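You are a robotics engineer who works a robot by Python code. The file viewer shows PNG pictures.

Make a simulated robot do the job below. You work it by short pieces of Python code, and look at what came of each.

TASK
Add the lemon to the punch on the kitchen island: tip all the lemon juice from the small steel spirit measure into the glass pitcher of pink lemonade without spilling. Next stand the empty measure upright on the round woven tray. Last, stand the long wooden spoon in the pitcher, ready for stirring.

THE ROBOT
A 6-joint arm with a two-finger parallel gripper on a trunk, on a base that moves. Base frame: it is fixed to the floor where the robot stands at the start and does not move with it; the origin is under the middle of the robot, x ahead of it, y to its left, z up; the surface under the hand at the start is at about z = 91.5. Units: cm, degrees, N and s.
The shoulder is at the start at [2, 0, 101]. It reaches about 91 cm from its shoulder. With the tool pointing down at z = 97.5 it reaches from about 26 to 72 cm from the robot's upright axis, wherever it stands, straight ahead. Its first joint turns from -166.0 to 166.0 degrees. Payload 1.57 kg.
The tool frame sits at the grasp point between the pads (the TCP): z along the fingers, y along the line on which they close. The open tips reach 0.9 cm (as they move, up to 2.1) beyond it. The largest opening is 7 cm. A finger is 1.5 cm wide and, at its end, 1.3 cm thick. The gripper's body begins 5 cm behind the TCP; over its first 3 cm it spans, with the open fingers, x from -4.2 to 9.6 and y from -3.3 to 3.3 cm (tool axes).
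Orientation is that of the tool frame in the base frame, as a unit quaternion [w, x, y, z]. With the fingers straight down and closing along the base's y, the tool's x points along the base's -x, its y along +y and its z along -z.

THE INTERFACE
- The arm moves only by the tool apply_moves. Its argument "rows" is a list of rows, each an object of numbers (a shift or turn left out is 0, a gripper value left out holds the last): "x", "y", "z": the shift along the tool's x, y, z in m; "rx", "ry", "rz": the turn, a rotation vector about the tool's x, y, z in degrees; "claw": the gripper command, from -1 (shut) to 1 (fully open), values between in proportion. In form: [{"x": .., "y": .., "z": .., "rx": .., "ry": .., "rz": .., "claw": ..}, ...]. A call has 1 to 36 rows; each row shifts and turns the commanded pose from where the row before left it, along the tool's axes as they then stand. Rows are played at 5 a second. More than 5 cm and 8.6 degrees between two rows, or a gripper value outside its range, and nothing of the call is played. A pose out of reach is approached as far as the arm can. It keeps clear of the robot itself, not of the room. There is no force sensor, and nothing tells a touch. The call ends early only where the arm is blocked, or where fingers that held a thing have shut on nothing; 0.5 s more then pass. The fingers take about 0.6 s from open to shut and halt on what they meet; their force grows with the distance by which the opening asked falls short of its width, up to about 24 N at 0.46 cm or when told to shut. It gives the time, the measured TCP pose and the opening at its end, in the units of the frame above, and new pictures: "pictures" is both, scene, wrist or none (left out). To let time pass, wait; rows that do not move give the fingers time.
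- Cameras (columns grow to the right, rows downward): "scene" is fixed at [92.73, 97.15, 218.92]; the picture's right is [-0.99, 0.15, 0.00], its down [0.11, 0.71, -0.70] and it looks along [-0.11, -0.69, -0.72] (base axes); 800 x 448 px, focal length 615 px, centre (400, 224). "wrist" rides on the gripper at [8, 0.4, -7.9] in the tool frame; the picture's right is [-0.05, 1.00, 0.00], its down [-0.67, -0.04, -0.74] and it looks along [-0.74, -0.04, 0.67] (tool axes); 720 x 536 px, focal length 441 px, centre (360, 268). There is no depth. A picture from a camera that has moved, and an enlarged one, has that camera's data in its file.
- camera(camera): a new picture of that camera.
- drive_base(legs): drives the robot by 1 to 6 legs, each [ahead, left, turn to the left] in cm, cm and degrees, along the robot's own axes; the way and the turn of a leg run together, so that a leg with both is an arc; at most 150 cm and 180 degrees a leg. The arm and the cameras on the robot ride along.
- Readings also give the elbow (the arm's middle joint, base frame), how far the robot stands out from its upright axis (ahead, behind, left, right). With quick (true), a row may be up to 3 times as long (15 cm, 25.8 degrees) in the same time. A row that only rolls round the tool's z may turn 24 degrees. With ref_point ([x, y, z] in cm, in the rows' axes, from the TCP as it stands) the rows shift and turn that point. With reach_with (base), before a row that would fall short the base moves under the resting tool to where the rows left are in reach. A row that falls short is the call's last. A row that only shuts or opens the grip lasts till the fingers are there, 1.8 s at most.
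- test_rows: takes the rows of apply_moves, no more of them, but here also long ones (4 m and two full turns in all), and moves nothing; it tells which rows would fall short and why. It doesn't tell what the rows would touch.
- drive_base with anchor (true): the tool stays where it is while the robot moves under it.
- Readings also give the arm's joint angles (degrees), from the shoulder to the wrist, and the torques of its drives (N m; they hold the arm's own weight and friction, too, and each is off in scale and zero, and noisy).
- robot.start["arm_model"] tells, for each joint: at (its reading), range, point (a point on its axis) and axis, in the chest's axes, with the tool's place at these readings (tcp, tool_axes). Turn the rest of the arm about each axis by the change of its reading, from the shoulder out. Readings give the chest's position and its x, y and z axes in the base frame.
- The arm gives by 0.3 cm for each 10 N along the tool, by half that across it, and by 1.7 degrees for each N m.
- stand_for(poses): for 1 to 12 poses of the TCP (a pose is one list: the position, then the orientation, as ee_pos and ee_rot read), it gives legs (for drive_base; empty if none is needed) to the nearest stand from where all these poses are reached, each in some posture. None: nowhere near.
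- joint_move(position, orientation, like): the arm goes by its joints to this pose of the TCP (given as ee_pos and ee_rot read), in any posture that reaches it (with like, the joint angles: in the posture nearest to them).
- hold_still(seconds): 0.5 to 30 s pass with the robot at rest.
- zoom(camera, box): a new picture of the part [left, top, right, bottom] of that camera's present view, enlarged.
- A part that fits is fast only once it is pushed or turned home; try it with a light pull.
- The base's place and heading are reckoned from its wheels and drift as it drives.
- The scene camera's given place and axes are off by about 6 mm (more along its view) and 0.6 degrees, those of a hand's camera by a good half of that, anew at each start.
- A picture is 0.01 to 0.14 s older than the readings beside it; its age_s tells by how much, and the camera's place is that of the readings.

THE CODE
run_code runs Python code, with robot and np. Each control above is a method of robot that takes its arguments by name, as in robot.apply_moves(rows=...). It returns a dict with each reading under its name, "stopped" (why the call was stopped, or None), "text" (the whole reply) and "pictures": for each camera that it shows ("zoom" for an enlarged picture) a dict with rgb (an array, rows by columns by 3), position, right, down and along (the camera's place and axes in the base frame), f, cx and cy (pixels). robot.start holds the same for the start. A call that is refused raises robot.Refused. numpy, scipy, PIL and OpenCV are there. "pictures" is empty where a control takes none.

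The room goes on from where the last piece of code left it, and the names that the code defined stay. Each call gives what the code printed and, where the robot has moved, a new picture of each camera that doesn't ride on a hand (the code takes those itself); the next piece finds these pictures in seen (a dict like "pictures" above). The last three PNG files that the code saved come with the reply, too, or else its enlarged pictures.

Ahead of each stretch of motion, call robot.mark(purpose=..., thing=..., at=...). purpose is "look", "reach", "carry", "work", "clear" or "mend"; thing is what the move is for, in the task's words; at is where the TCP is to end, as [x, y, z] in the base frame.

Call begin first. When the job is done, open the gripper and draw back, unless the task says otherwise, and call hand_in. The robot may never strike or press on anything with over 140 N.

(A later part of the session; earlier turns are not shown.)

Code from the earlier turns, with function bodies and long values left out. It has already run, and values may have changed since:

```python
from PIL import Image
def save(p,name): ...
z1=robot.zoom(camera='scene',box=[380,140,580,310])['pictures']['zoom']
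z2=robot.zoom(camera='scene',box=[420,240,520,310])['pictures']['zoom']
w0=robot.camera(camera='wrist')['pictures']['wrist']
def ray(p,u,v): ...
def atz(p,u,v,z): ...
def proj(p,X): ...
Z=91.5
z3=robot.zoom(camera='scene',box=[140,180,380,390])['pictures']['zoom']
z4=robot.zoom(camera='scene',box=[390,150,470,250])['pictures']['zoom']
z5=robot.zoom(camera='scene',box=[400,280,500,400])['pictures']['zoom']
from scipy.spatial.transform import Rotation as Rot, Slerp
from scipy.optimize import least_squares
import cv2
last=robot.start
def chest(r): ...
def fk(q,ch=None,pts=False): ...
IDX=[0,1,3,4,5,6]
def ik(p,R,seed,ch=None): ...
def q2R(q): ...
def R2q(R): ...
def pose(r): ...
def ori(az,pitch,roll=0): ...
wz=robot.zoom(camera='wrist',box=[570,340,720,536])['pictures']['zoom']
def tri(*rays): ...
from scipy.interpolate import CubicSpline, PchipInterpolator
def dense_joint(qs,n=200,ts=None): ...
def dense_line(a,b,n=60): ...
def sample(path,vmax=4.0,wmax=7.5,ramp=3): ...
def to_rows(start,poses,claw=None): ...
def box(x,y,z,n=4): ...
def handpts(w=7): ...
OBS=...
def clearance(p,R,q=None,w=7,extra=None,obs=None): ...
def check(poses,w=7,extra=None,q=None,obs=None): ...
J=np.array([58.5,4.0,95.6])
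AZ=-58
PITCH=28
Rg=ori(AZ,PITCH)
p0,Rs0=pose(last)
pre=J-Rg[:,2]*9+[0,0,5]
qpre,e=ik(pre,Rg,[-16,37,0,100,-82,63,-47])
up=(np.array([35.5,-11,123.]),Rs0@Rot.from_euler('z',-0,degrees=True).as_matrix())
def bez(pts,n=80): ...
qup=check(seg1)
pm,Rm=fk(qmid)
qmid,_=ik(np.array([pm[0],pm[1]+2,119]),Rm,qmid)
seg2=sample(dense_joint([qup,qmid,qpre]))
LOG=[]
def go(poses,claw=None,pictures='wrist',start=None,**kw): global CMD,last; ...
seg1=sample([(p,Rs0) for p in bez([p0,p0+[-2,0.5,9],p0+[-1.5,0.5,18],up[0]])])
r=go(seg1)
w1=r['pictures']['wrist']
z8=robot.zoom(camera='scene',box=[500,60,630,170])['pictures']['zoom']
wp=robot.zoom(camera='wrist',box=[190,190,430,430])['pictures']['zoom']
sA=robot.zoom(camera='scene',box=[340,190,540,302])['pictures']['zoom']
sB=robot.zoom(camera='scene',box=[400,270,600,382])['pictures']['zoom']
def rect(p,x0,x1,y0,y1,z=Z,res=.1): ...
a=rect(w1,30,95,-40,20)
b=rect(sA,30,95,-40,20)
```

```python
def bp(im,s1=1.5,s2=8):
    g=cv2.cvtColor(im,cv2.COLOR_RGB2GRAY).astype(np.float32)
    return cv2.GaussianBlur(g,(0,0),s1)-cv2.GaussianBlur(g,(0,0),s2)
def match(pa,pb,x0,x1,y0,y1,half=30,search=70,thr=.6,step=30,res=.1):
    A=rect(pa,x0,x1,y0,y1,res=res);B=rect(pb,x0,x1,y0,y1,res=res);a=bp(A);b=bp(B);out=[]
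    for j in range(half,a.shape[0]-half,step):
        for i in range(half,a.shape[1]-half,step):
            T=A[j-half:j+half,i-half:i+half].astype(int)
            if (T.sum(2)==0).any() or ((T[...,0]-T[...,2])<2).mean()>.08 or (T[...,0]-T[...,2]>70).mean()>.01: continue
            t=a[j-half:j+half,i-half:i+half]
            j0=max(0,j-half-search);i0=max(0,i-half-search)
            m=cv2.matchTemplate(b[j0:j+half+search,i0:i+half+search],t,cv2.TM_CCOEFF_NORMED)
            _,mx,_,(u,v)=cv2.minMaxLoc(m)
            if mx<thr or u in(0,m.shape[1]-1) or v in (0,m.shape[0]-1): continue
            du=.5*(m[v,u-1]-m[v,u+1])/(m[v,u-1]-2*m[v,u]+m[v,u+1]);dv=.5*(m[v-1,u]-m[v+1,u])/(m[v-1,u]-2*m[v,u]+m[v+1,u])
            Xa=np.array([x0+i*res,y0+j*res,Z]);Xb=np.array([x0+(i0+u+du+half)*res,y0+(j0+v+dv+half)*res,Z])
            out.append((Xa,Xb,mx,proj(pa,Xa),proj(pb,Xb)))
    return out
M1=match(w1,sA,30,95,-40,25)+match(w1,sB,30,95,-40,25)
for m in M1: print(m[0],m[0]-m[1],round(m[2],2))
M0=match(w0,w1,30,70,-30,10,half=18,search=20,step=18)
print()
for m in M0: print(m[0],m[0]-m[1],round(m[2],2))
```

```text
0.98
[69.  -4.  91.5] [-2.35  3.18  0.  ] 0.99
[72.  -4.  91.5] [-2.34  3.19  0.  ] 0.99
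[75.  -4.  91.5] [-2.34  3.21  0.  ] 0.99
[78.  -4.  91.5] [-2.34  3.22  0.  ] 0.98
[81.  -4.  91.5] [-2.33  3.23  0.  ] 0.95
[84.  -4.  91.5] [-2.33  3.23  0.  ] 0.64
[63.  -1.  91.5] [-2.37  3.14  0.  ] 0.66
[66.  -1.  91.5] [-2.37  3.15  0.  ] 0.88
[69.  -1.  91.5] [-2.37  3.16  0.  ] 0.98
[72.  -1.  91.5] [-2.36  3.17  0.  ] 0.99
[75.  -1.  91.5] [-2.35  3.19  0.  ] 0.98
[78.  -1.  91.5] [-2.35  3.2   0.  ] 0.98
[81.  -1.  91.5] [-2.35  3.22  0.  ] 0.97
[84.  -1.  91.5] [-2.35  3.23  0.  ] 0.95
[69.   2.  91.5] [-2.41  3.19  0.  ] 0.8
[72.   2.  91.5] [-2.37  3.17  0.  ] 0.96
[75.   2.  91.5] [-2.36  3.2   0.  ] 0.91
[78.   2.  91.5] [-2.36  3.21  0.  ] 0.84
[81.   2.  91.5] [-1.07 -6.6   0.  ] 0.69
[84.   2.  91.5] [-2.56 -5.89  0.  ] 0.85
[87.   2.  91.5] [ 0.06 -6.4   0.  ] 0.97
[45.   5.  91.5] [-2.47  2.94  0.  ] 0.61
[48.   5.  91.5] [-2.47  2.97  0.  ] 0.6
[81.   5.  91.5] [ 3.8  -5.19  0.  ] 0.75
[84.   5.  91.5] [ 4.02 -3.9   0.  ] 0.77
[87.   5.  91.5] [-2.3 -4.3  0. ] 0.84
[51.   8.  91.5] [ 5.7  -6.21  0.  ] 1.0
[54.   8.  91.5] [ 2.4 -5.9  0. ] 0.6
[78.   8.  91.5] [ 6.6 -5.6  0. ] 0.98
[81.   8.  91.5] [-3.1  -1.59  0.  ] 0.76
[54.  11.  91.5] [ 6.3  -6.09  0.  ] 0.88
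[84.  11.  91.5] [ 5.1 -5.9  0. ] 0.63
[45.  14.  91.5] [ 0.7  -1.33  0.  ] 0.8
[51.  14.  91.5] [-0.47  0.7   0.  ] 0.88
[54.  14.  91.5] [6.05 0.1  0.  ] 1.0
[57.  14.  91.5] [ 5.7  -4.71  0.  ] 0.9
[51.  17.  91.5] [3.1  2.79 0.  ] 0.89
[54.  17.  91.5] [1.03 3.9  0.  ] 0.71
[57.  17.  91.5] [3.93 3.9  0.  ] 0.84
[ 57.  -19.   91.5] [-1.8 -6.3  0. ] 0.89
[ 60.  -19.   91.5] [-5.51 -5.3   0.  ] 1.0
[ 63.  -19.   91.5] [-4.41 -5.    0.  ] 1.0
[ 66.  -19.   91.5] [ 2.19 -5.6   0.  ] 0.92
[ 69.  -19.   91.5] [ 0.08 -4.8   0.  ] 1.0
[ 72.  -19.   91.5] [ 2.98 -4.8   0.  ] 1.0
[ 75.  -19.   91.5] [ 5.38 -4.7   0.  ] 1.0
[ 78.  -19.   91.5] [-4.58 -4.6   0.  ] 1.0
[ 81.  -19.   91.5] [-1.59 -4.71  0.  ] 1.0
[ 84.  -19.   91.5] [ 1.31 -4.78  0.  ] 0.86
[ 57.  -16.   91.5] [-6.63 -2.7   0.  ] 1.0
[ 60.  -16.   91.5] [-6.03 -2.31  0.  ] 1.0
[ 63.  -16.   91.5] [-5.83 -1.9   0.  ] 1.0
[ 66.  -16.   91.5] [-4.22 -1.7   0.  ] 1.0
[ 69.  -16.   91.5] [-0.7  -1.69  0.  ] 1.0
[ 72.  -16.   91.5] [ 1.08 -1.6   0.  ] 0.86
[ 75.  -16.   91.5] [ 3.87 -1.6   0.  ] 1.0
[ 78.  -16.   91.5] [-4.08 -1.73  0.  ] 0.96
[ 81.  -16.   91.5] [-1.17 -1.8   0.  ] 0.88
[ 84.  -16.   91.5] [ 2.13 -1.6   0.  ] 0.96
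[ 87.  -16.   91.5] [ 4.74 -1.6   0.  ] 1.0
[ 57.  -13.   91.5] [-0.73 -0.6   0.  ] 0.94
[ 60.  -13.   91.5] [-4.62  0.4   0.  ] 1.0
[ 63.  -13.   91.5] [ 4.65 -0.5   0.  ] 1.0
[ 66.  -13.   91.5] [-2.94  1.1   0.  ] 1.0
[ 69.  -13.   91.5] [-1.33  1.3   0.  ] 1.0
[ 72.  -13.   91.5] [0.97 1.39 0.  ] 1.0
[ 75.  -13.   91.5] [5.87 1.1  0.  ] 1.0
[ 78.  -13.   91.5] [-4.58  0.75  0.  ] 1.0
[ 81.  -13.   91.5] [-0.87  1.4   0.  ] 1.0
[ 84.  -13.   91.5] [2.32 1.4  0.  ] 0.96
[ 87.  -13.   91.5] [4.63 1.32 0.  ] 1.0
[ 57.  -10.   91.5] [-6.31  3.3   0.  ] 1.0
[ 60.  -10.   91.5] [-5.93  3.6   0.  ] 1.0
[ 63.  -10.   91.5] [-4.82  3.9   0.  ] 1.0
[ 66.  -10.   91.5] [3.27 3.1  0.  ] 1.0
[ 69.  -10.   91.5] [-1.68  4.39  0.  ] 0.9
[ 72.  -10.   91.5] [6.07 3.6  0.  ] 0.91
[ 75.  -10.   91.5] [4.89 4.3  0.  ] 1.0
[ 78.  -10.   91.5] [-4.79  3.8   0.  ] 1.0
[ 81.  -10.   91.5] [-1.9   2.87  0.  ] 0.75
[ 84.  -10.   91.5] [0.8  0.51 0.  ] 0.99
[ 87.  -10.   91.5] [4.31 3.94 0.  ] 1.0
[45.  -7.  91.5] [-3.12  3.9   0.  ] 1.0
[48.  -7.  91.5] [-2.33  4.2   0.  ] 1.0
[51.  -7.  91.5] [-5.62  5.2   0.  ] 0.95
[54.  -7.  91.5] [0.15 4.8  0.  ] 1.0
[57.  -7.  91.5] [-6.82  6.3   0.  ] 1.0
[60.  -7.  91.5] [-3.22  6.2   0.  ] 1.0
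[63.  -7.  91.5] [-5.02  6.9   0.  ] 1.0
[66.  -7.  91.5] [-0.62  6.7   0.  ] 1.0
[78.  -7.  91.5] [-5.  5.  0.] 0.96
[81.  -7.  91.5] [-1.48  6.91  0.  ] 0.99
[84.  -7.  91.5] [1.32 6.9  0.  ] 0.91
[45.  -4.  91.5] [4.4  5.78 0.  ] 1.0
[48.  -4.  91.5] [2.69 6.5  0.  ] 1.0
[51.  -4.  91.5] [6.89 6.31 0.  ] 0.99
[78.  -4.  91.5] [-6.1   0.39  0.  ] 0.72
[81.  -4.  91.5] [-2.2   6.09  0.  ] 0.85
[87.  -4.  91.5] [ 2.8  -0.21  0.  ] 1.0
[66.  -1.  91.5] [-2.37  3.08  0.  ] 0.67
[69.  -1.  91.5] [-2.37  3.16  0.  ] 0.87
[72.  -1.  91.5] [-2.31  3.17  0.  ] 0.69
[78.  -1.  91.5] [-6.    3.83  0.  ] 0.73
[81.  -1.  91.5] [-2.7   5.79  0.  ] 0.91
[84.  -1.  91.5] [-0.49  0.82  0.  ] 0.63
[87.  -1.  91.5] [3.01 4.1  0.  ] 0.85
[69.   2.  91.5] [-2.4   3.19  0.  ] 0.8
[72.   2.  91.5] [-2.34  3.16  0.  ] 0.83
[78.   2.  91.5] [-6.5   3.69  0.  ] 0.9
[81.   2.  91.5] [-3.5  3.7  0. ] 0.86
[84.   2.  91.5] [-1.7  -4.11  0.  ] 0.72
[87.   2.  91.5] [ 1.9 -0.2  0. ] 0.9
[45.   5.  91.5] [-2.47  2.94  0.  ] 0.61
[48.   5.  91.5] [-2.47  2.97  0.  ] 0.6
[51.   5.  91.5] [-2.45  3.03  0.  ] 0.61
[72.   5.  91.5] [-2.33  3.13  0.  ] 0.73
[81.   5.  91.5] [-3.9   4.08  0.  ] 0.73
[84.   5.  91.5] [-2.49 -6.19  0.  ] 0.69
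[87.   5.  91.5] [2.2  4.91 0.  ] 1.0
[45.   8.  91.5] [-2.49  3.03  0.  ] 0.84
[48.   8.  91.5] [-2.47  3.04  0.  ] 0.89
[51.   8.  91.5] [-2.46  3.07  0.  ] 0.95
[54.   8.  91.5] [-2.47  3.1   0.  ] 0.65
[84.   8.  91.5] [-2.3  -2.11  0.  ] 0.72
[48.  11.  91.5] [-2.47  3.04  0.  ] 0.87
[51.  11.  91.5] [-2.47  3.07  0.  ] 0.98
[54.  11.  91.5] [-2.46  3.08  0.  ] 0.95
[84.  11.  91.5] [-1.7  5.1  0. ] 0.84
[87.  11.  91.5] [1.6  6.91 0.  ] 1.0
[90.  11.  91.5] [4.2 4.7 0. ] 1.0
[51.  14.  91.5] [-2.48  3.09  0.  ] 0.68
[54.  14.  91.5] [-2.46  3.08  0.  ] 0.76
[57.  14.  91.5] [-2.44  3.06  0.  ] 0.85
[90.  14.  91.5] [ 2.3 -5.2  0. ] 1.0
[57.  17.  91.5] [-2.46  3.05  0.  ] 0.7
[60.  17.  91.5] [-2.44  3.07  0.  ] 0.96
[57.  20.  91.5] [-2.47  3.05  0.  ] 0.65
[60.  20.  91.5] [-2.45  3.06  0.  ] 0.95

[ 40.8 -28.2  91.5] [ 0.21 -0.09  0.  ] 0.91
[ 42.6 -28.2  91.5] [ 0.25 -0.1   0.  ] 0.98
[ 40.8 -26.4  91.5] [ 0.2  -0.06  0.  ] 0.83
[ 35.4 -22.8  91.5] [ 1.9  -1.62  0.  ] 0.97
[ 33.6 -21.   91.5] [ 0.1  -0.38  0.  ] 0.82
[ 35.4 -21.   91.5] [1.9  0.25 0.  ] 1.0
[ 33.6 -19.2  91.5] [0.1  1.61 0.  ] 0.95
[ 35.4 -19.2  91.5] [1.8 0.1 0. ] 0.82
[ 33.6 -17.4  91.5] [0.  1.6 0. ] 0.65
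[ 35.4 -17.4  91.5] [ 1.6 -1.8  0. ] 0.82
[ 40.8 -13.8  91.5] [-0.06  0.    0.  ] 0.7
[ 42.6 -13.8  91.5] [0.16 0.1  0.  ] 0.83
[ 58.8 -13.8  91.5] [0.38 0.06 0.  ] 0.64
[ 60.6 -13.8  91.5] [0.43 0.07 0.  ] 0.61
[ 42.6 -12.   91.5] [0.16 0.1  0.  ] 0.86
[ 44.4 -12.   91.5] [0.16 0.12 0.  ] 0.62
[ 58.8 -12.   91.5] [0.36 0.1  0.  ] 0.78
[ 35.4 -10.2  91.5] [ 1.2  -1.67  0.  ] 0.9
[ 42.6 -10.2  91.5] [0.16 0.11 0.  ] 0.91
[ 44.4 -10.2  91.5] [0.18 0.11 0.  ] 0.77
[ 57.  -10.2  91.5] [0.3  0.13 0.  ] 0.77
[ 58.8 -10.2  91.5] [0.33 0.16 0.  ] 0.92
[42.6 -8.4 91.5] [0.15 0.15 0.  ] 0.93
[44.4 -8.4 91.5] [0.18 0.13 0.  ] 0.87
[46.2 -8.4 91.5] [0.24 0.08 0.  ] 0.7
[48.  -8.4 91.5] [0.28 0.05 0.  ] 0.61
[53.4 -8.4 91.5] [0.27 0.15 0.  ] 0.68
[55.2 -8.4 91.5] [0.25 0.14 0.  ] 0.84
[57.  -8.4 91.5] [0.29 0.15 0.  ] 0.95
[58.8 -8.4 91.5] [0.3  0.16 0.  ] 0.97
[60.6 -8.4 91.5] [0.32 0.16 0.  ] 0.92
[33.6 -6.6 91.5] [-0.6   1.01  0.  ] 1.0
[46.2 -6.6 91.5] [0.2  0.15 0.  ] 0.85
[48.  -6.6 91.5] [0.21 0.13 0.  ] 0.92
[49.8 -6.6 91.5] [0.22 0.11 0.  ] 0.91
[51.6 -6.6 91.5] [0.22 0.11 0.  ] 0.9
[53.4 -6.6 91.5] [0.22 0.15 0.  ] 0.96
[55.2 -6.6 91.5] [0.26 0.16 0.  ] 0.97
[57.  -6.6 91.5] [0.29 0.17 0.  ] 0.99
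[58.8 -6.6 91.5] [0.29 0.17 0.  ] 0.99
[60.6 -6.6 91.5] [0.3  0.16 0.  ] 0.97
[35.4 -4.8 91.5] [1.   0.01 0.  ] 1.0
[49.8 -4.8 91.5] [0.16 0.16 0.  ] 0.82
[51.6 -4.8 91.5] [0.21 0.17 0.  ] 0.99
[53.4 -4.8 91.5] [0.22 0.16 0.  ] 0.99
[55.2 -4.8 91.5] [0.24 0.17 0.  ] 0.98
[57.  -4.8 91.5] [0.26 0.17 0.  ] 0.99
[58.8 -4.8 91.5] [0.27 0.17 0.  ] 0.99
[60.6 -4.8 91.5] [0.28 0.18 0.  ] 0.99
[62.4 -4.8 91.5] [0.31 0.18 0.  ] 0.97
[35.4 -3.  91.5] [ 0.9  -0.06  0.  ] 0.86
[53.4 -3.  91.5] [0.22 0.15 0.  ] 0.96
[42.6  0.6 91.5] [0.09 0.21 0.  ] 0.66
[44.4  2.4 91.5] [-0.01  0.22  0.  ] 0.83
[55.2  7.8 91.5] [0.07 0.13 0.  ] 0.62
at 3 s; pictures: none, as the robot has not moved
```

```python
def good(M,c,tol): return [m for m in M if np.linalg.norm((m[0]-m[1])[:2]-c)<tol and .8<m[2]<.998]
PAIRS=[]  # (picA,picB,uvA,uvB)
def addpairs(pa,pb,M): 
    if M: PAIRS.append((pa,pb,np.array([m[3] for m in M]),np.array([m[4] for m in M])))
    print('pairs',len(M))
addpairs(w1,sA,good(match(w1,sA,30,95,-40,25),[-2.4,3.15],.4))
addpairs(w1,sB,good(match(w1,sB,30,95,-40,25),[-2.4,3.15],.4))
addpairs(w0,w1,good(M0,[.22,.1],.25))
def isscene(p): return p['position'][2]>200
CAL=np.zeros(13)
def C(p,x=None):
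    x=CAL if x is None else x
    B=np.c_[p['right'],p['down'],p['along']]
    k=0 if isscene(p) else 6
    Bn=B@Rot.from_rotvec(x[k+3:k+6],degrees=True).as_matrix()
    d=dict(p);d.update(position=np.array(p['position'])+B@x[k:k+3],right=Bn[:,0],down=Bn[:,1],along=Bn[:,2]);return d
def atzs(p,uv,z):
    d=p['along']+np.outer((uv[:,0]-p['cx'])/p['f'],p['right'])+np.outer((uv[:,1]-p['cy'])/p['f'],p['down'])
    return p['position']+d*((z-p['position'][2])/d[:,2])[:,None]
SIG=np.array([.6,.6,1,.6,.6,.6,.3,.3,.4,.35,.35,.35,.4])
EXTRA=[]
def calib():
    global CAL
    def f(x):
        r=[x/SIG]
        for pa,pb,ua,ub in PAIRS:
            r.append(((atzs(C(pa,x),ua,91.5+x[12])-atzs(C(pb,x),ub,91.5+x[12]))[:,:2]/(.03*max(1,len(ua)/8)**.5)).ravel())
        for g in EXTRA: r.append(g(x))
        return np.concatenate(r)
    s=least_squares(f,CAL,loss='soft_l1');CAL=s.x
    print('CAL',CAL,'cost',round(s.cost,1),'sd',np.sqrt(np.diag(np.linalg.inv(s.jac.T@s.jac))))
calib()
print('top',tri(ray(C(wz),571,444),ray(C(z2),396.5,154.5)))
print('waist',tri(ray(C(wz),466,205),ray(C(z2),385,243)))
print('base',atz(C(z2),376,293,Z))
def fitcircle(obs,x0):
    def f(x):
        return np.concatenate([np.linalg.norm(atzs(C(p),np.array(uv,float),x[2])[:,:2]-x[:2],axis=1)-x[3] for p,uv in obs])
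    s=least_squares(f,x0);return s.x,np.abs(s.fun).max()
PIT=[(z4,[(317,108),(322,132),(345,154),(395,166),(445,160),(475,139),(485,110),(476,86),(330,78)]),(wp,[(250,398),(310,393),(370,401),(415,420),(438,450),(425,479),(290,501),(240,489)])]
print('pitcher',fitcircle(PIT,[64,-19,112,5]))
print('g1',fitcircle([(z1,[(428,248),(461,224),(494,249),(461,272)]),(w1,[(468,210),(480,183),(510,172),(485,236)])],[48,-1,107,3]))
print('g2',fitcircle([(z1,[(518,212),(550,190),(583,214),(552,237)]),(w1,[(430,72),(495,10),(548,55),(480,125)])],[38,-4,107,3]))
print('g3',fitcircle([(z1,[(567,293),(598,269),(635,297),(603,321)]),(w1,[(637,60),(650,22),(680,93)])],[38,7,107,3]))
print('bottle cap',tri(ray(C(z1),494,56),ray(C(w1),203,212)))
```

```text
pairs 26
pairs 11
pairs 31
CAL [ 0.6   0.71 -1.08 -0.32  0.75  0.04 -0.16  0.02  0.21 -0.05 -0.22  0.44
  0.16] cost 7.3 sd [0.7  0.5  0.42 0.11 0.23 0.23 0.35 0.27 0.39 0.05 0.25 0.2  0.29]
top (array([ 57.61,   3.27, 100.64]), [0.65, 0.65])
waist (array([57.55,  3.16, 95.09]), [0.61, 0.61])
base [57.81  2.27 91.5 ]
pitcher (array([ 64.22, -19.06, 112.61,   4.92]), np.float64(0.11813923639072588))
g1 (array([ 48.78,  -1.05, 106.43,   3.12]), np.float64(0.20713730083980453))
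g2 (array([ 38.93,  -4.11, 106.51,   3.18]), np.float64(0.07927581635784708))
g3 (array([ 37.65,   6.8 , 106.57,   3.15]), np.float64(0.08776510670647841))
bottle cap (array([ 41.34, -19.08, 114.23]), [0.01, 0.01])
at 3 s; pictures: none, as the robot has not moved
```

```python
OBS=dict(g1=(48.8,-1.05,3.3,106.7),g2=(38.9,-4.1,3.3,106.7),g3=(37.65,6.8,3.3,106.7),bottle=(41.3,-19,3.3,108),neck=(41.3,-19,1.7,114.5),pitcher=(64.2,-19.06,6,108),rim=(64.2,-19.06,5.1,112.8),spout=(63.6,-24,1.8,113.2),handle=(65.3,-10.5,2.5,110.5))
J=np.array([57.7,2.7,95.5]);AZ=-68;PITCH=28
Rg=ori(AZ,PITCH)
pre=J-Rg[:,2]*7+[0,0,4]
qpre,e=ik(pre,Rg,[-16,37,0,100,-82,63,-47]);print(pre,qpre,e)
a=pose(last);qa=np.array(last['joint angles'])
Pp=bez([a[0],a[0]+[8,12,-1],pre+[-1,7,14],pre],150)
Rr=[R for _,R in dense_joint([qa,qpre],150)]
seg2=sample(list(zip(Pp,Rr)),wmax=8)
check(seg2,w=5.5)
print(robot.test_rows(rows=to_rows(a,seg2))['text'])
def wcam(p,R):
    pw,Rw=pose(LOG[0]);T=R@Rw.T
    d=dict(w1);d.update(position=p+T@(w1['position']-pw),right=T@w1['right'],down=T@w1['down'],along=T@w1['along']);return d
for s in (seg2[-6],seg2[-4],seg2[-1]): print(proj(wcam(*s),[[57.7,2.7,91.5],J,[57.7,2.7,100.4],[64.6,3,92],[65.2,11,92]]).round(0).tolist())
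```

```text
[ 55.38   8.43 102.79] [-27.05  31.11   0.    95.64 -64.33  77.37 -54.88] 4.791146181516442e-14
[ 35.94 -10.33 122.89] [ 16.  -6.  95.  -1.  92. -18.] e0.00 ('neck', 8.6)
[ 36.98  -8.8  122.73] [ 12.  -4.  94.  -4.  93. -17.] e0.00 ('neck', 8.9)
[ 38.64  -6.39 122.37] [  6.  -2.  92.  -8.  94. -17.] e0.00 ('neck', 9.8)
[ 40.46  -3.81 121.84] [ -0.   2.  89. -12.  96. -17.] e0.00 ('neck', 11.4)
[ 42.26  -1.35 121.19] [ -5.   5.  86. -16.  97. -19.] e0.00 ('g3', 12.6)
[ 44.     0.95 120.39] [-10.   9.  84. -19.  99. -21.] e0.00 ('g3', 11.6)
[ 45.68   3.05 119.46] [-14.  13.  81. -23. 100. -24.] e0.00 ('g3', 10.7)
[ 47.26   4.94 118.38] [-17.  17.  79. -27. 101. -28.] e0.00 ('g3', 9.9)
[ 48.75   6.58 117.17] [-20.  20.  78. -31. 101. -32.] e0.00 ('g3', 9.4)
[ 50.12   7.94 115.81] [-22.  23.  77. -34. 100. -36.] e0.00 ('g3', 9.0)
[ 51.36   9.02 114.3 ] [-24.  25.  77. -38.  98. -40.] e0.00 ('g3', 8.8)
[ 52.46   9.77 112.65] [-25.  27.  78. -42.  96. -44.] e0.00 ('g1', 8.6)
[ 53.4   10.19 110.84] [-26.  29.  80. -46.  93. -48.] e0.00 ('g1', 7.7)
[ 54.19  10.25 108.88] [-27.  30.  83. -50.  90. -51.] e0.00 ('g1', 6.7)
[ 54.79   9.92 106.76] [-27.  31.  87. -55.  85. -53.] e0.00 ('g1', 5.8)
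[ 55.18   9.28 104.72] [-27.  31.  91. -60.  81. -54.] e0.00 ('g1', 4.9)
[ 55.34   8.71 103.36] [-27.  31.  94. -63.  79. -55.] e0.00 ('g1', 4.2)
[ 55.38   8.43 102.79] [-27.  31.  96. -64.  77. -55.] e0.00 ('g1', 3.9)
every row is in reach
[[352.0, 169.0], [336.0, 154.0], [309.0, 128.0], [261.0, 186.0], [263.0, 294.0]]
[[364.0, 177.0], [355.0, 152.0], [337.0, 106.0], [258.0, 169.0], [225.0, 290.0]]
[[364.0, 198.0], [361.0, 163.0], [354.0, 97.0], [244.0, 160.0], [170.0, 292.0]]
at 3 s; pictures: scene
```

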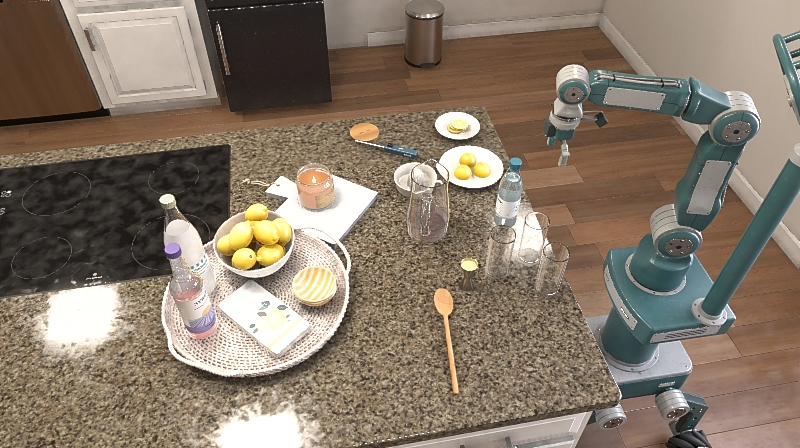

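```python
robot.mark(purpose='reach',thing='steel spirit measure',at=[float(v) for v in J])
r=go(seg2,claw=0.6)
w2=r['pictures']['wrist'];save(w2,'w2.png')
w2z=robot.zoom(camera='wrist',box=[230,20,500,250])['pictures']['zoom'];save(w2z,'w2z.png')
z9=robot.zoom(camera='scene',box=[410,190,590,340])['pictures']['zoom'];save(z9,'z9.png')
```

```text
stopped None t 7.2 pos [ 55.34   8.51 102.9 ] err [-0.04  0.08  0.11] rot err [ 0.18  0.02 -0.02] w 5.55 q [-27.1, 30.4, 0.0, 96.0, -64.2, 77.4, -55.1]
at 7 s; pictures: scene, w2.png, w2z.png, z9.png
```

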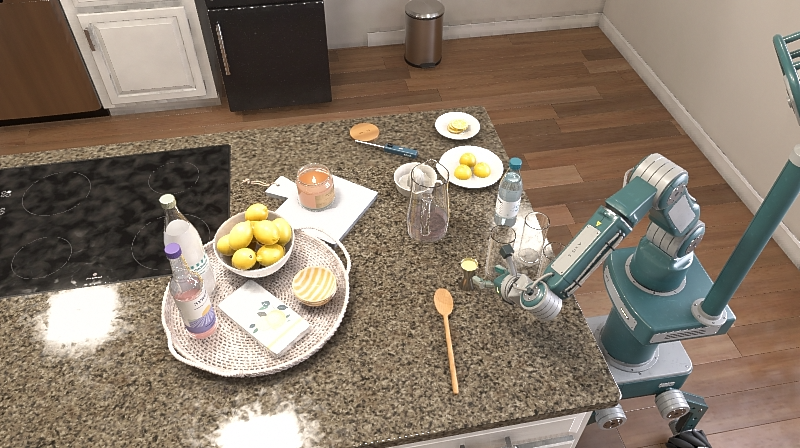

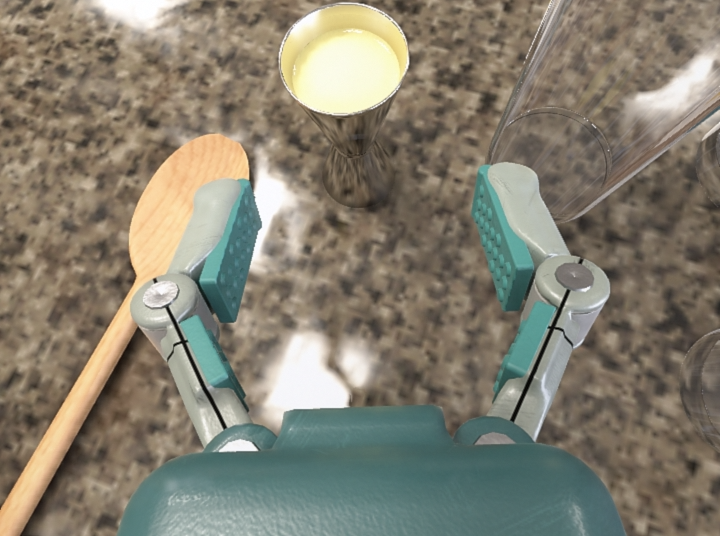

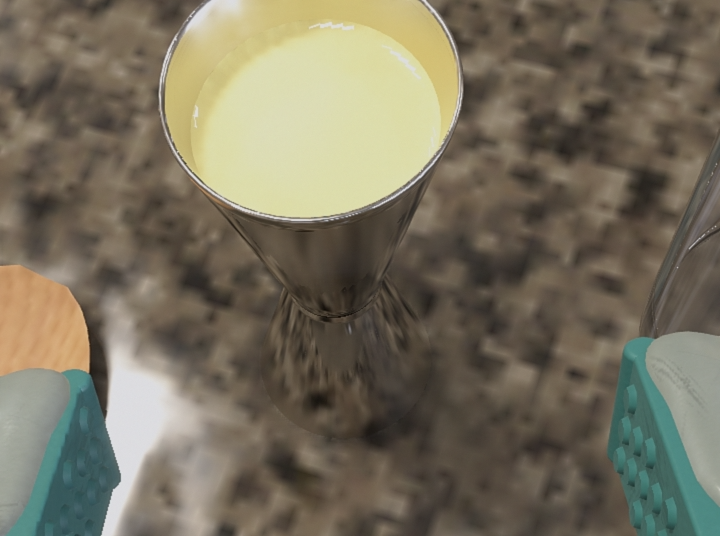

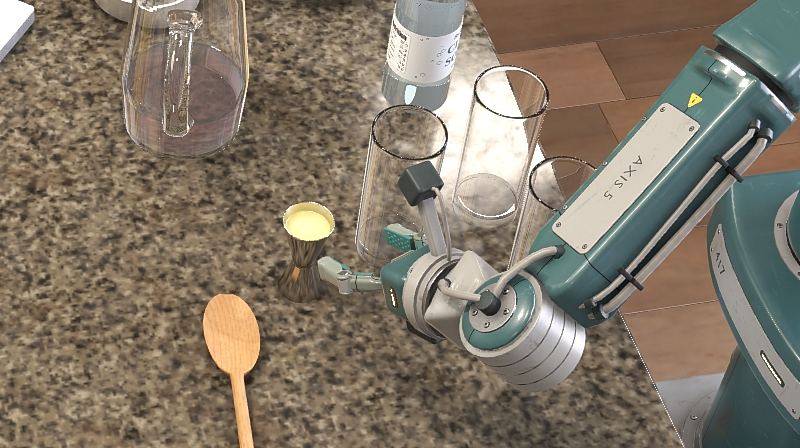

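```python
for pb,c,t in ((sA,[-2.4,3.1],1),(sB,[-2.4,3.1],1),(w1,[0,0],1)):
    M=good(match(w2,pb,40,85,-15,28,half=20,step=20),c,t)
    if M:
        d=np.array([m[0]-m[1] for m in M]);md=np.median(d,0);print(md,d.std(0))
        addpairs(w2,pb,good(M,md[:2],.35))
# finger symmetry: knuckle pins are mirror images in the tool frame
def toolray(p,r,u,v,x=None):
    o,d=ray(C(p,x),u,v);pp,RR=pose(r);return RR.T@(o-pp),RR.T@d
def atx(p,r,u,v,xx,x=None):
    o,d=toolray(p,r,u,v,x);return o+d*(xx-o[0])/d[0]
r2=last
print('knuckles',atx(w2,r2,161,293,.9),atx(w2,r2,574,276,.9),atx(w0,robot.start,115,321,.9),atx(w0,robot.start,626,299,.9))
print('pad corners',[atx(w2,r2,u,v,.75) for u,v in ((249,181),(216,289),(482,166),(517,274))])
def sym(x):
    a=atx(w2,r2,161,293,.9,x);b=atx(w2,r2,574,276,.9,x)
    return np.array([(a[1]+b[1])/.08,(a[2]-b[2])/.05])
EXTRA=[sym]
calib()
Zc=91.5+CAL[12]
JR=[(w2z,[(160,95),(175,155),(220,203),(300,222),(380,206),(440,157),(463,85),(450,35),(180,30)]),(w2,[(343,3)]),(z2,[(341,153),(397,113),(452,157),(396,196)])]
print('rim',fitcircle(JR,[57.7,2.7,100.4,2.2]))
print('waist',[atz(C(w2z),u,v,Zc+4) for u,v in ((289,291),(337,322),(384,283))])
print('base',[atz(C(w2z),u,v,Zc) for u,v in ((262,370),(350,438),(432,360))],[atz(C(z2),u,v,Zc) for u,v in ((331,291),(376,328),(421,296))])
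print('pitcher',fitcircle(PIT,[64,-19,112,5]))
```

```text
[-2.3   2.19  0.  ] [0.01 0.05 0.  ]
pairs 2
[-1.83  2.41  0.  ] [0.27 0.08 0.  ]
pairs 6
[ 0.66 -0.63  0.  ] [0.04 0.05 0.  ]
pairs 4
knuckles [ 0.9  -4.31 -2.3 ] [ 0.9   4.07 -2.3 ] [ 0.9  -4.9  -2.56] [ 0.9   5.19 -2.5 ]
pad corners [array([ 0.75, -3.15,  1.57]), array([ 0.75, -3.23, -2.13]), array([0.75, 3.02, 1.69]), array([ 0.75,  3.04, -2.06])]
CAL [ 0.33  1.07 -1.51 -0.27  0.66 -0.21 -0.08  0.45  0.54 -0.05  0.02  0.27
  0.25] cost 14.1 sd [0.44 0.32 0.28 0.11 0.15 0.13 0.05 0.08 0.14 0.05 0.14 0.12 0.13]
rim (array([ 58.31,   2.69, 100.62,   2.16]), np.float64(0.04395624687632749))
waist [array([58.9 ,  3.41, 95.75]), array([57.83,  3.71, 95.75]), array([57.28,  2.68, 95.75])]
base [array([59.97,  3.5 , 91.75]), array([57.53,  4.37, 91.75]), array([56.43,  2.02, 91.75])] [array([60.13,  2.24, 91.75]), array([58.74,  4.38, 91.75]), array([56.53,  3.04, 91.75])]
pitcher (array([ 64.82, -18.84, 112.68,   4.92]), np.float64(0.11955948460334653))
at 7 s; pictures: none, as the robot has not moved
```

```python
def circ(c,r,n=72,R=None):
    t=np.linspace(0,2*np.pi,n);X=np.c_[r*np.cos(t),r*np.sin(t),0*t]
    return np.array(c)+(X if R is None else X@R.T)
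def overlay(p,curves,name=None,col=(255,0,0),gain=1):
    im=np.clip(p['rgb']*float(gain),0,255).astype(np.uint8).copy()
    for c in curves:
        for u,v in proj(C(p),c):
            if abs(u)<5000 and abs(v)<5000: cv2.circle(im,(int(u),int(v)),1,col,-1)
    if name: Image.fromarray(im).save(name)
    return im
jx,jy=58.27,2.66
cur=[circ([jx,jy,100.62],2.16,40),circ([jx,jy,95.25],.87,16),circ([jx,jy,Zc],1.87,30)]
w2y=robot.zoom(camera='wrist',box=[290,105,420,215])['pictures']['zoom']
zj=robot.zoom(camera='scene',box=[440,252,500,296])['pictures']['zoom']
a=overlay(w2y,cur,gain=1.8);b=overlay(zj,cur,gain=1.4);c=overlay(wz,cur)
Image.fromarray(np.hstack([a[:448,150:600],b[:,220:560],c[60:508,380:700]])).save('ov.png')
print('pad corners',[atx(w2,r2,u,v,.75) for u,v in ((249,181),(216,289),(482,166),(517,274))],[atx(w2,r2,u,v,-.75) for u,v in ((262,223),(235,321),(472,209),(506,309))])
im=rect(C(z3),80,145,-30,35,z=Zc+.8,res=.08).copy()
for x in range(80,145,5):
    for y in range(-30,35,5):
        cv2.circle(im,(int((x-80)/.08),int((y+30)/.08)),2,(255,0,0),-1)
        if x%10==0 and y%10==0: cv2.putText(im,f'{x},{y}',(int((x-80)/.08)+3,int((y+30)/.08)-3),0,.4,(0,0,255),1)
Image.fromarray(im).save('tray.png')
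zt=robot.zoom(camera='scene',box=[160,280,360,385])['pictures']['zoom'];save(zt,'zt.png')
```

```text
pad corners [array([ 0.75, -2.8 ,  0.73]), array([ 0.75, -2.89, -2.68]), array([0.75, 2.9 , 0.88]), array([ 0.75,  2.91, -2.6 ])] [array([-0.75, -2.83,  0.85]), array([-0.75, -2.97, -2.38]), array([-0.75,  2.88,  1.04]), array([-0.75,  3.05, -2.32])]
at 7 s; pictures: ov.png, tray.png, zt.png
```

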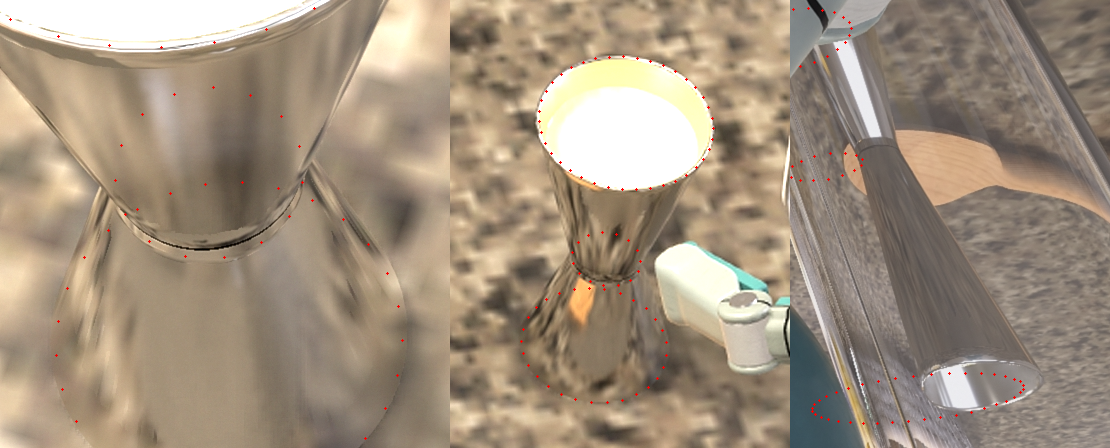

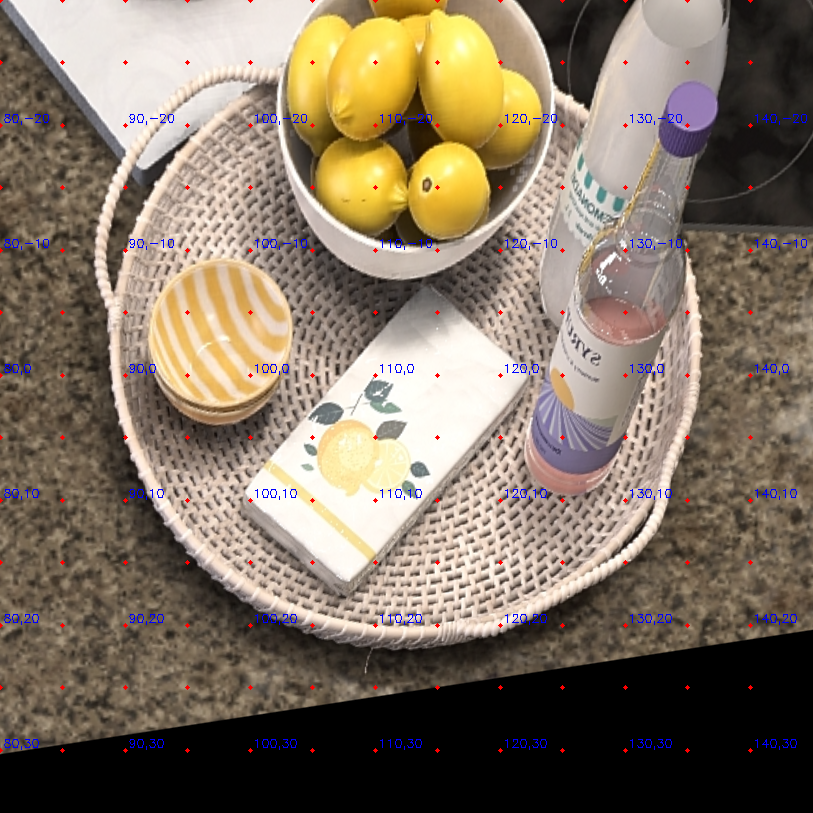

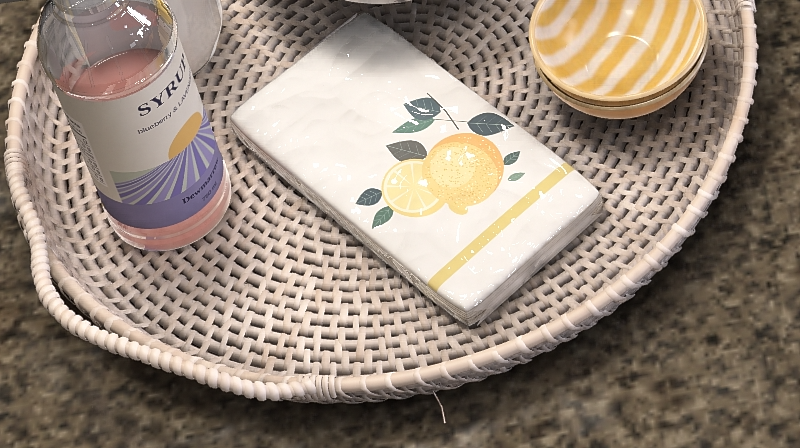

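```python
rs=robot.start;r1=LOG[0]
def tips(x):
    P=[atx(w0,rs,216,196,.75,x),atx(w0,rs,516,179,.75,x),atx(w0,rs,232,240,-.75,x),atx(w0,rs,503,222,-.75,x)]
    return np.array([(np.mean([p[2] for p in P])-.8)/.15,((P[1][1]-P[0][1]+P[3][1]-P[2][1])/2-7.1)/.1])
def knuck(x):
    k=atx(w2,r2,161,293,.9,x);p,R=pose(r2)
    return (proj(C(zj,x),p+R@k)-np.array([748-450+220,300]))/40/.1
print(tips(CAL),knuck(CAL))
EXTRA=[sym,tips,knuck];calib();print(tips(CAL),knuck(CAL))
sC=robot.zoom(camera='scene',box=[380,235,513,310])['pictures']['zoom']
Z=91.5+CAL[12]
for pa,pb in ((w2,sC),(w2,z2),(w2,z5),(w2,w1),(w2,sB)):
    M=match(C(pa),C(pb),40,85,-15,28,half=16,step=14,search=10)
    M=[m for m in M if .7<m[2]<.998 and np.linalg.norm(m[0]-m[1])<.35]
    if M:
        d=np.array([m[0]-m[1] for m in M]);print(np.median(d,0),d.std(0));addpairs(pa,pb,M)
calib();Zc=Z=91.5+CAL[12]
print('rim',fitcircle(JR,[57.7,2.7,100.4,2.2]));print('pitcher',fitcircle(PIT,[64,-19,112,5]))
jr=fitcircle(JR,[57.7,2.7,100.4,2.2])[0]
W=[(w2y,[(275,216),(300,238),(350,250),(400,236),(440,205),(451,182)]),(zj,[(345,266),(360,276),(378,279),(396,275),(408,264)])]
print('waist',fitcircle(W,[58,2.7,95.4,.9]))
```

```text
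[-0.03  1.72] [-1.45 -0.21]
CAL [ 0.3   1.08 -1.39 -0.28  0.66 -0.22 -0.11  0.44  0.64 -0.03  0.03  0.26
  0.18] cost 15.5 sd [0.4  0.3  0.24 0.1  0.14 0.12 0.05 0.06 0.12 0.04 0.12 0.1  0.11]
[0.   1.14] [-0.92 -0.65]
[0.09 0.11 0.  ] [0.04 0.04 0.  ]
pairs 68
[0.09 0.08 0.  ] [0.07 0.07 0.  ]
pairs 77
[0.07 0.11 0.  ] [0.04 0.05 0.  ]
pairs 98
[-0.12 -0.08  0.  ] [0.06 0.07 0.  ]
pairs 80
[0.07 0.1  0.  ] [0.06 0.04 0.  ]
pairs 104
CAL [-0.13  1.74 -1.76 -0.05  0.78 -0.29 -0.08  0.43  0.62 -0.04 -0.02  0.31
  0.2 ] cost 239.0 sd [0.29 0.25 0.19 0.08 0.1  0.04 0.03 0.04 0.11 0.04 0.04 0.05 0.09]
rim (array([ 58.37,   2.58, 100.43,   2.18]), np.float64(0.027071821516500894))
pitcher (array([ 64.92, -18.91, 112.58,   4.94]), np.float64(0.13317134531498542))
waist (array([58.38,  2.54, 95.41,  0.97]), np.float64(0.047155258272417955))
at 7 s; pictures: 032_zoom.png
```

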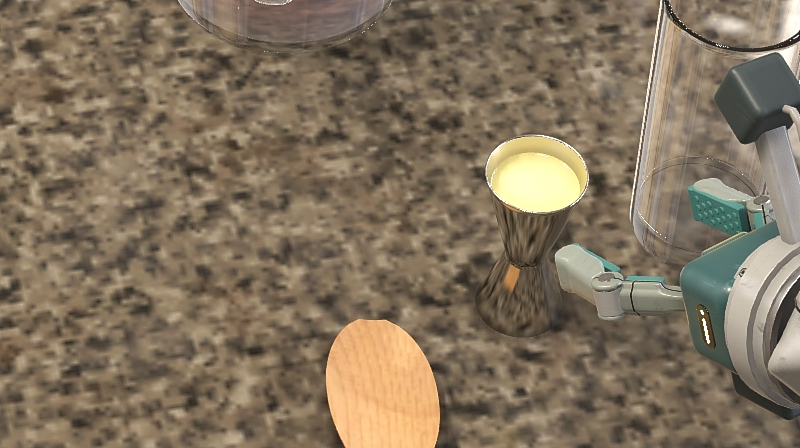

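```python
J=np.array([58.35,2.58,95.35]);PITCH=30;Rg=ori(AZ,PITCH)
G=J-.5*Rg[:,2]
a=pose(last)
Pp=bez([a[0],a[0]+[.4,-1,-3.5],G-Rg[:,2]*3,G],60)
seg=sample(list(zip(Pp,[R for _,R in dense_line(a,(G,Rg),60)])),vmax=2.2)
check(seg,w=5.5)
robot.mark(purpose='reach',thing='steel spirit measure',at=[float(v) for v in G])
n=len(seg)
r=go(seg,claw=[.6]*(n-3)+[.4,.2,.1])
w3=r['pictures']['wrist'];save(w3,'w3.png')
z=robot.zoom(camera='scene',box=[430,235,540,320])['pictures']['zoom'];save(z,'z.png')
```

```text
[ 55.39   8.39 102.5 ] [-27.  31.  96. -64.  77. -55.] e0.00 ('g1', 3.9)
[ 55.56   8.04 101.54] [-26.  32.  97. -65.  76. -54.] e0.00 ('g1', 3.6)
[ 55.93   7.35 100.1 ] [-26.  33.  97. -65.  74. -53.] e0.00 ('g1', 3.2)
[56.48  6.4  98.66] [-24.  34.  97. -66.  73. -52.] e0.00 ('g1', 2.7)
[57.11  5.26 97.38] [-23.  35.  97. -67.  71. -51.] e0.00 ('g1', 2.4)
[57.69  4.11 96.38] [-21.  36.  97. -68.  69. -50.] e0.00 ('g1', 2.3)
[58.05  3.32 95.82] [-20.  37.  97. -69.  68. -50.] e0.00 ('g1', 2.4)
[58.19  2.98 95.6 ] [-20.  37.  97. -69.  68. -50.] e0.00 ('g1', 2.4)
stopped None t 9.2 pos [58.29  2.96 95.56] err [ 0.1  -0.02 -0.04] rot err [-0.68 -0.28 -0.08] w 3.78 q [-20.1, 37.2, 0.0, 97.3, -69.2, 68.6, -49.8]
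at 9 s; pictures: scene, w3.png, z.png
```

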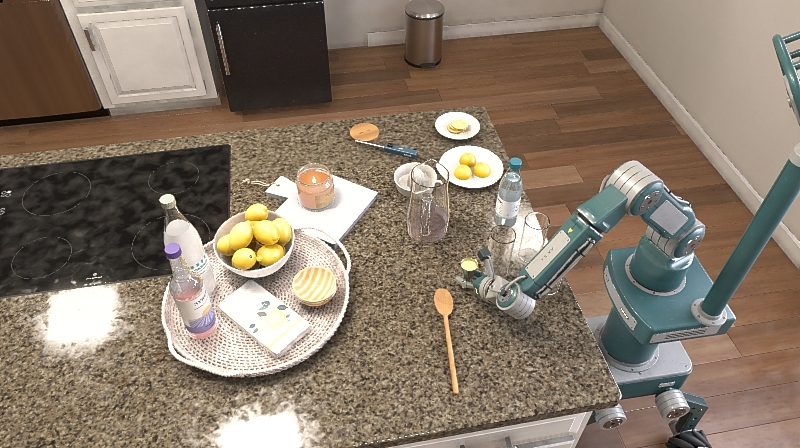

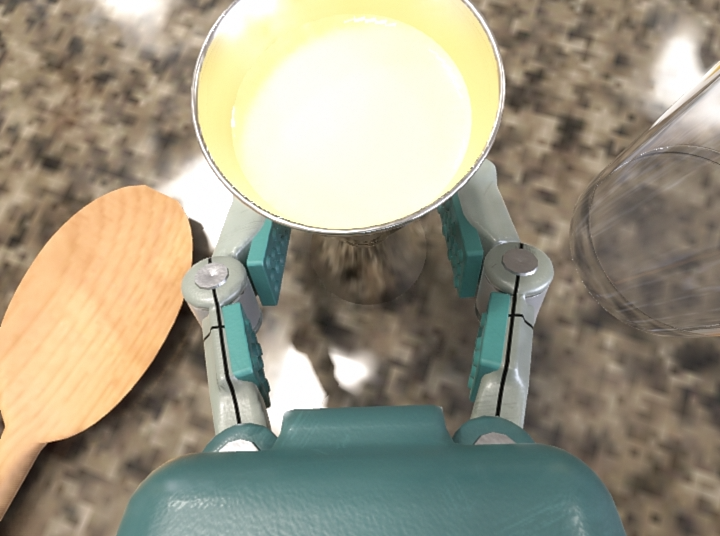

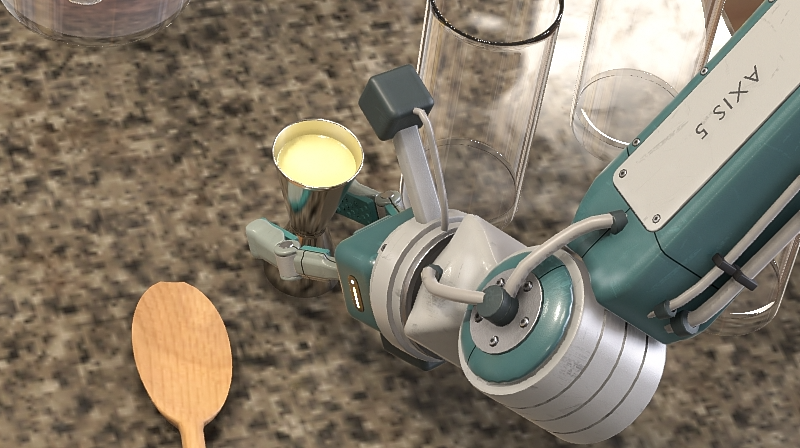

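```python
r3=last;p,R=pose(r3)
RIM3=[(192,100),(205,158),(250,208),(300,229),(350,234),(410,221),(465,183),(495,135),(505,80),(490,25),(215,22)]
c=fitcircle([(w3,RIM3)]+JR,[58,2.6,100.4,2.2]);print(c,R.T@(c[0][:3]-p),R.T@(np.r_[c[0][:2],95.35]-p))
robot.mark(purpose='reach',thing='steel spirit measure',at=[float(v) for v in G])
r=robot.apply_moves(rows=[dict(claw=-.15),dict(claw=-.3),dict(claw=-.45),dict(claw=-1)],pictures='wrist');last=r;LOG.append(r)
print(r['text'])
w4=r['pictures']['wrist'];save(w4,'w4.png');r4=r
z=robot.zoom(camera='scene',box=[430,235,540,320])['pictures']['zoom'];save(z,'z.png')
```

```text
(array([ 58.37,   2.62, 100.44,   2.17]), np.float64(0.05827571320906921)) [ 4.43  0.05 -2.09] [-0.02  0.05  0.4 ]
time_s: 10.7
ee_pos: [58.26, 2.93, 95.64]
ee_rot: [0.281, 0.716, -0.485, 0.416]
gripper_width: 2.24
joint angles: [-20.1, 37.1, 0.0, 97.2, -68.9, 68.5, -50.1]
joint torques: [0.18, -25.99, 1.15, -5.56, -0.37, 0.77, -0.08]
elbow: [25.48, 8.7, 127.6]
joints allow a turn about the tool's z of: [220.0, -120.0]
robot x, y, heading: [-0.02, 0.01, -0.1]
stands out: [61.2, 32.5, 29.5, 28.5]
chest position: [0.17, 0.2, 100.89]
chest axes: [[1.0, 0.0, -0.0014], [0.0, 1.0, -0.0013], [0.0014, 0.0013, 1.0]]
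at 11 s; pictures: scene, w4.png, z.png
```

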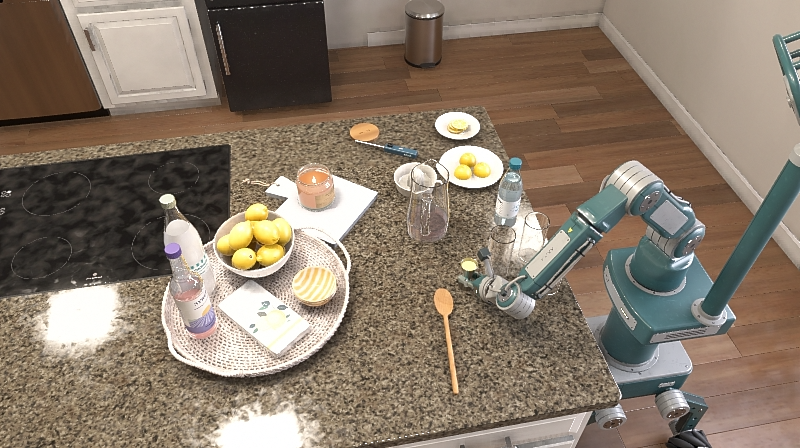

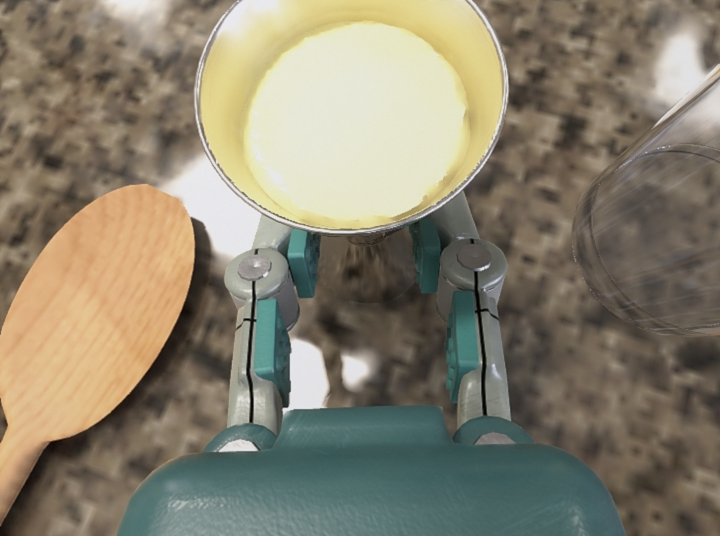

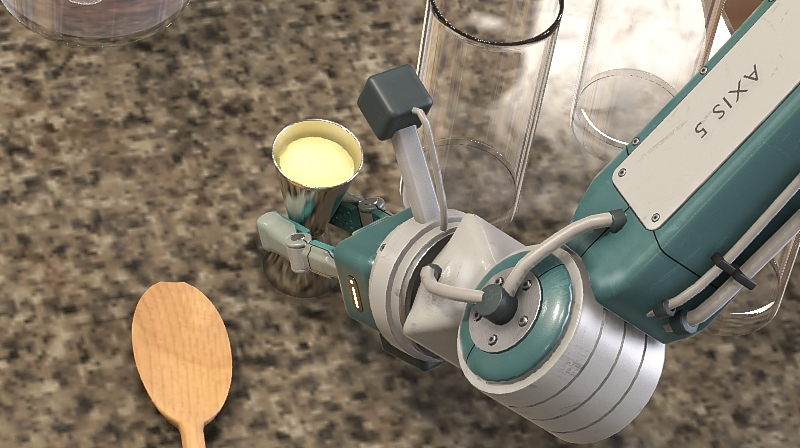

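```python
p4,R4=pose(r4)
JB=R4.T@(np.array([58.35,2.61,Zc])-p4)   # base centre in the tool frame
JA=R4.T@np.array([0,0,1.]);JH=100.44-Zc
print(JB,JA,JH)
def jigpts():
    return np.vstack([circ(JB+JA*h,r,24,R4.T) for h,r in ((0,1.9),(1.8,1.45),(3.7,1),(6.2,1.6),(JH,2.2))])
top=p4+[1.2,-.5,9]
seg=sample([(p,R4) for p in bez([p4,p4+[0,0,5],top])],vmax=1.8,ramp=4)
robot.mark(purpose='carry',thing='steel spirit measure',at=[66.5,-17.7,119])
r=go(seg)
w5=r['pictures']['wrist'];save(w5,'w5.png');r5=r
z=robot.zoom(camera='scene',box=[420,205,530,295])['pictures']['zoom']
p,R=pose(r);overlay(z,[p+jigpts()@R.T],'z.png')
```

```text
[-3.26  0.04  2.24] [ 0.87 -0.   -0.5 ] 8.744897507077084
stopped None t 12.8 pos [ 59.48   2.56 104.62] err [ 0.02  0.13 -0.02] rot err [-0.03  0.14 -0.08] w 2.24 q [-19.2, 30.8, 0.0, 91.3, -65.3, 72.7, -62.3]
at 13 s; pictures: scene, w5.png, z.png
```

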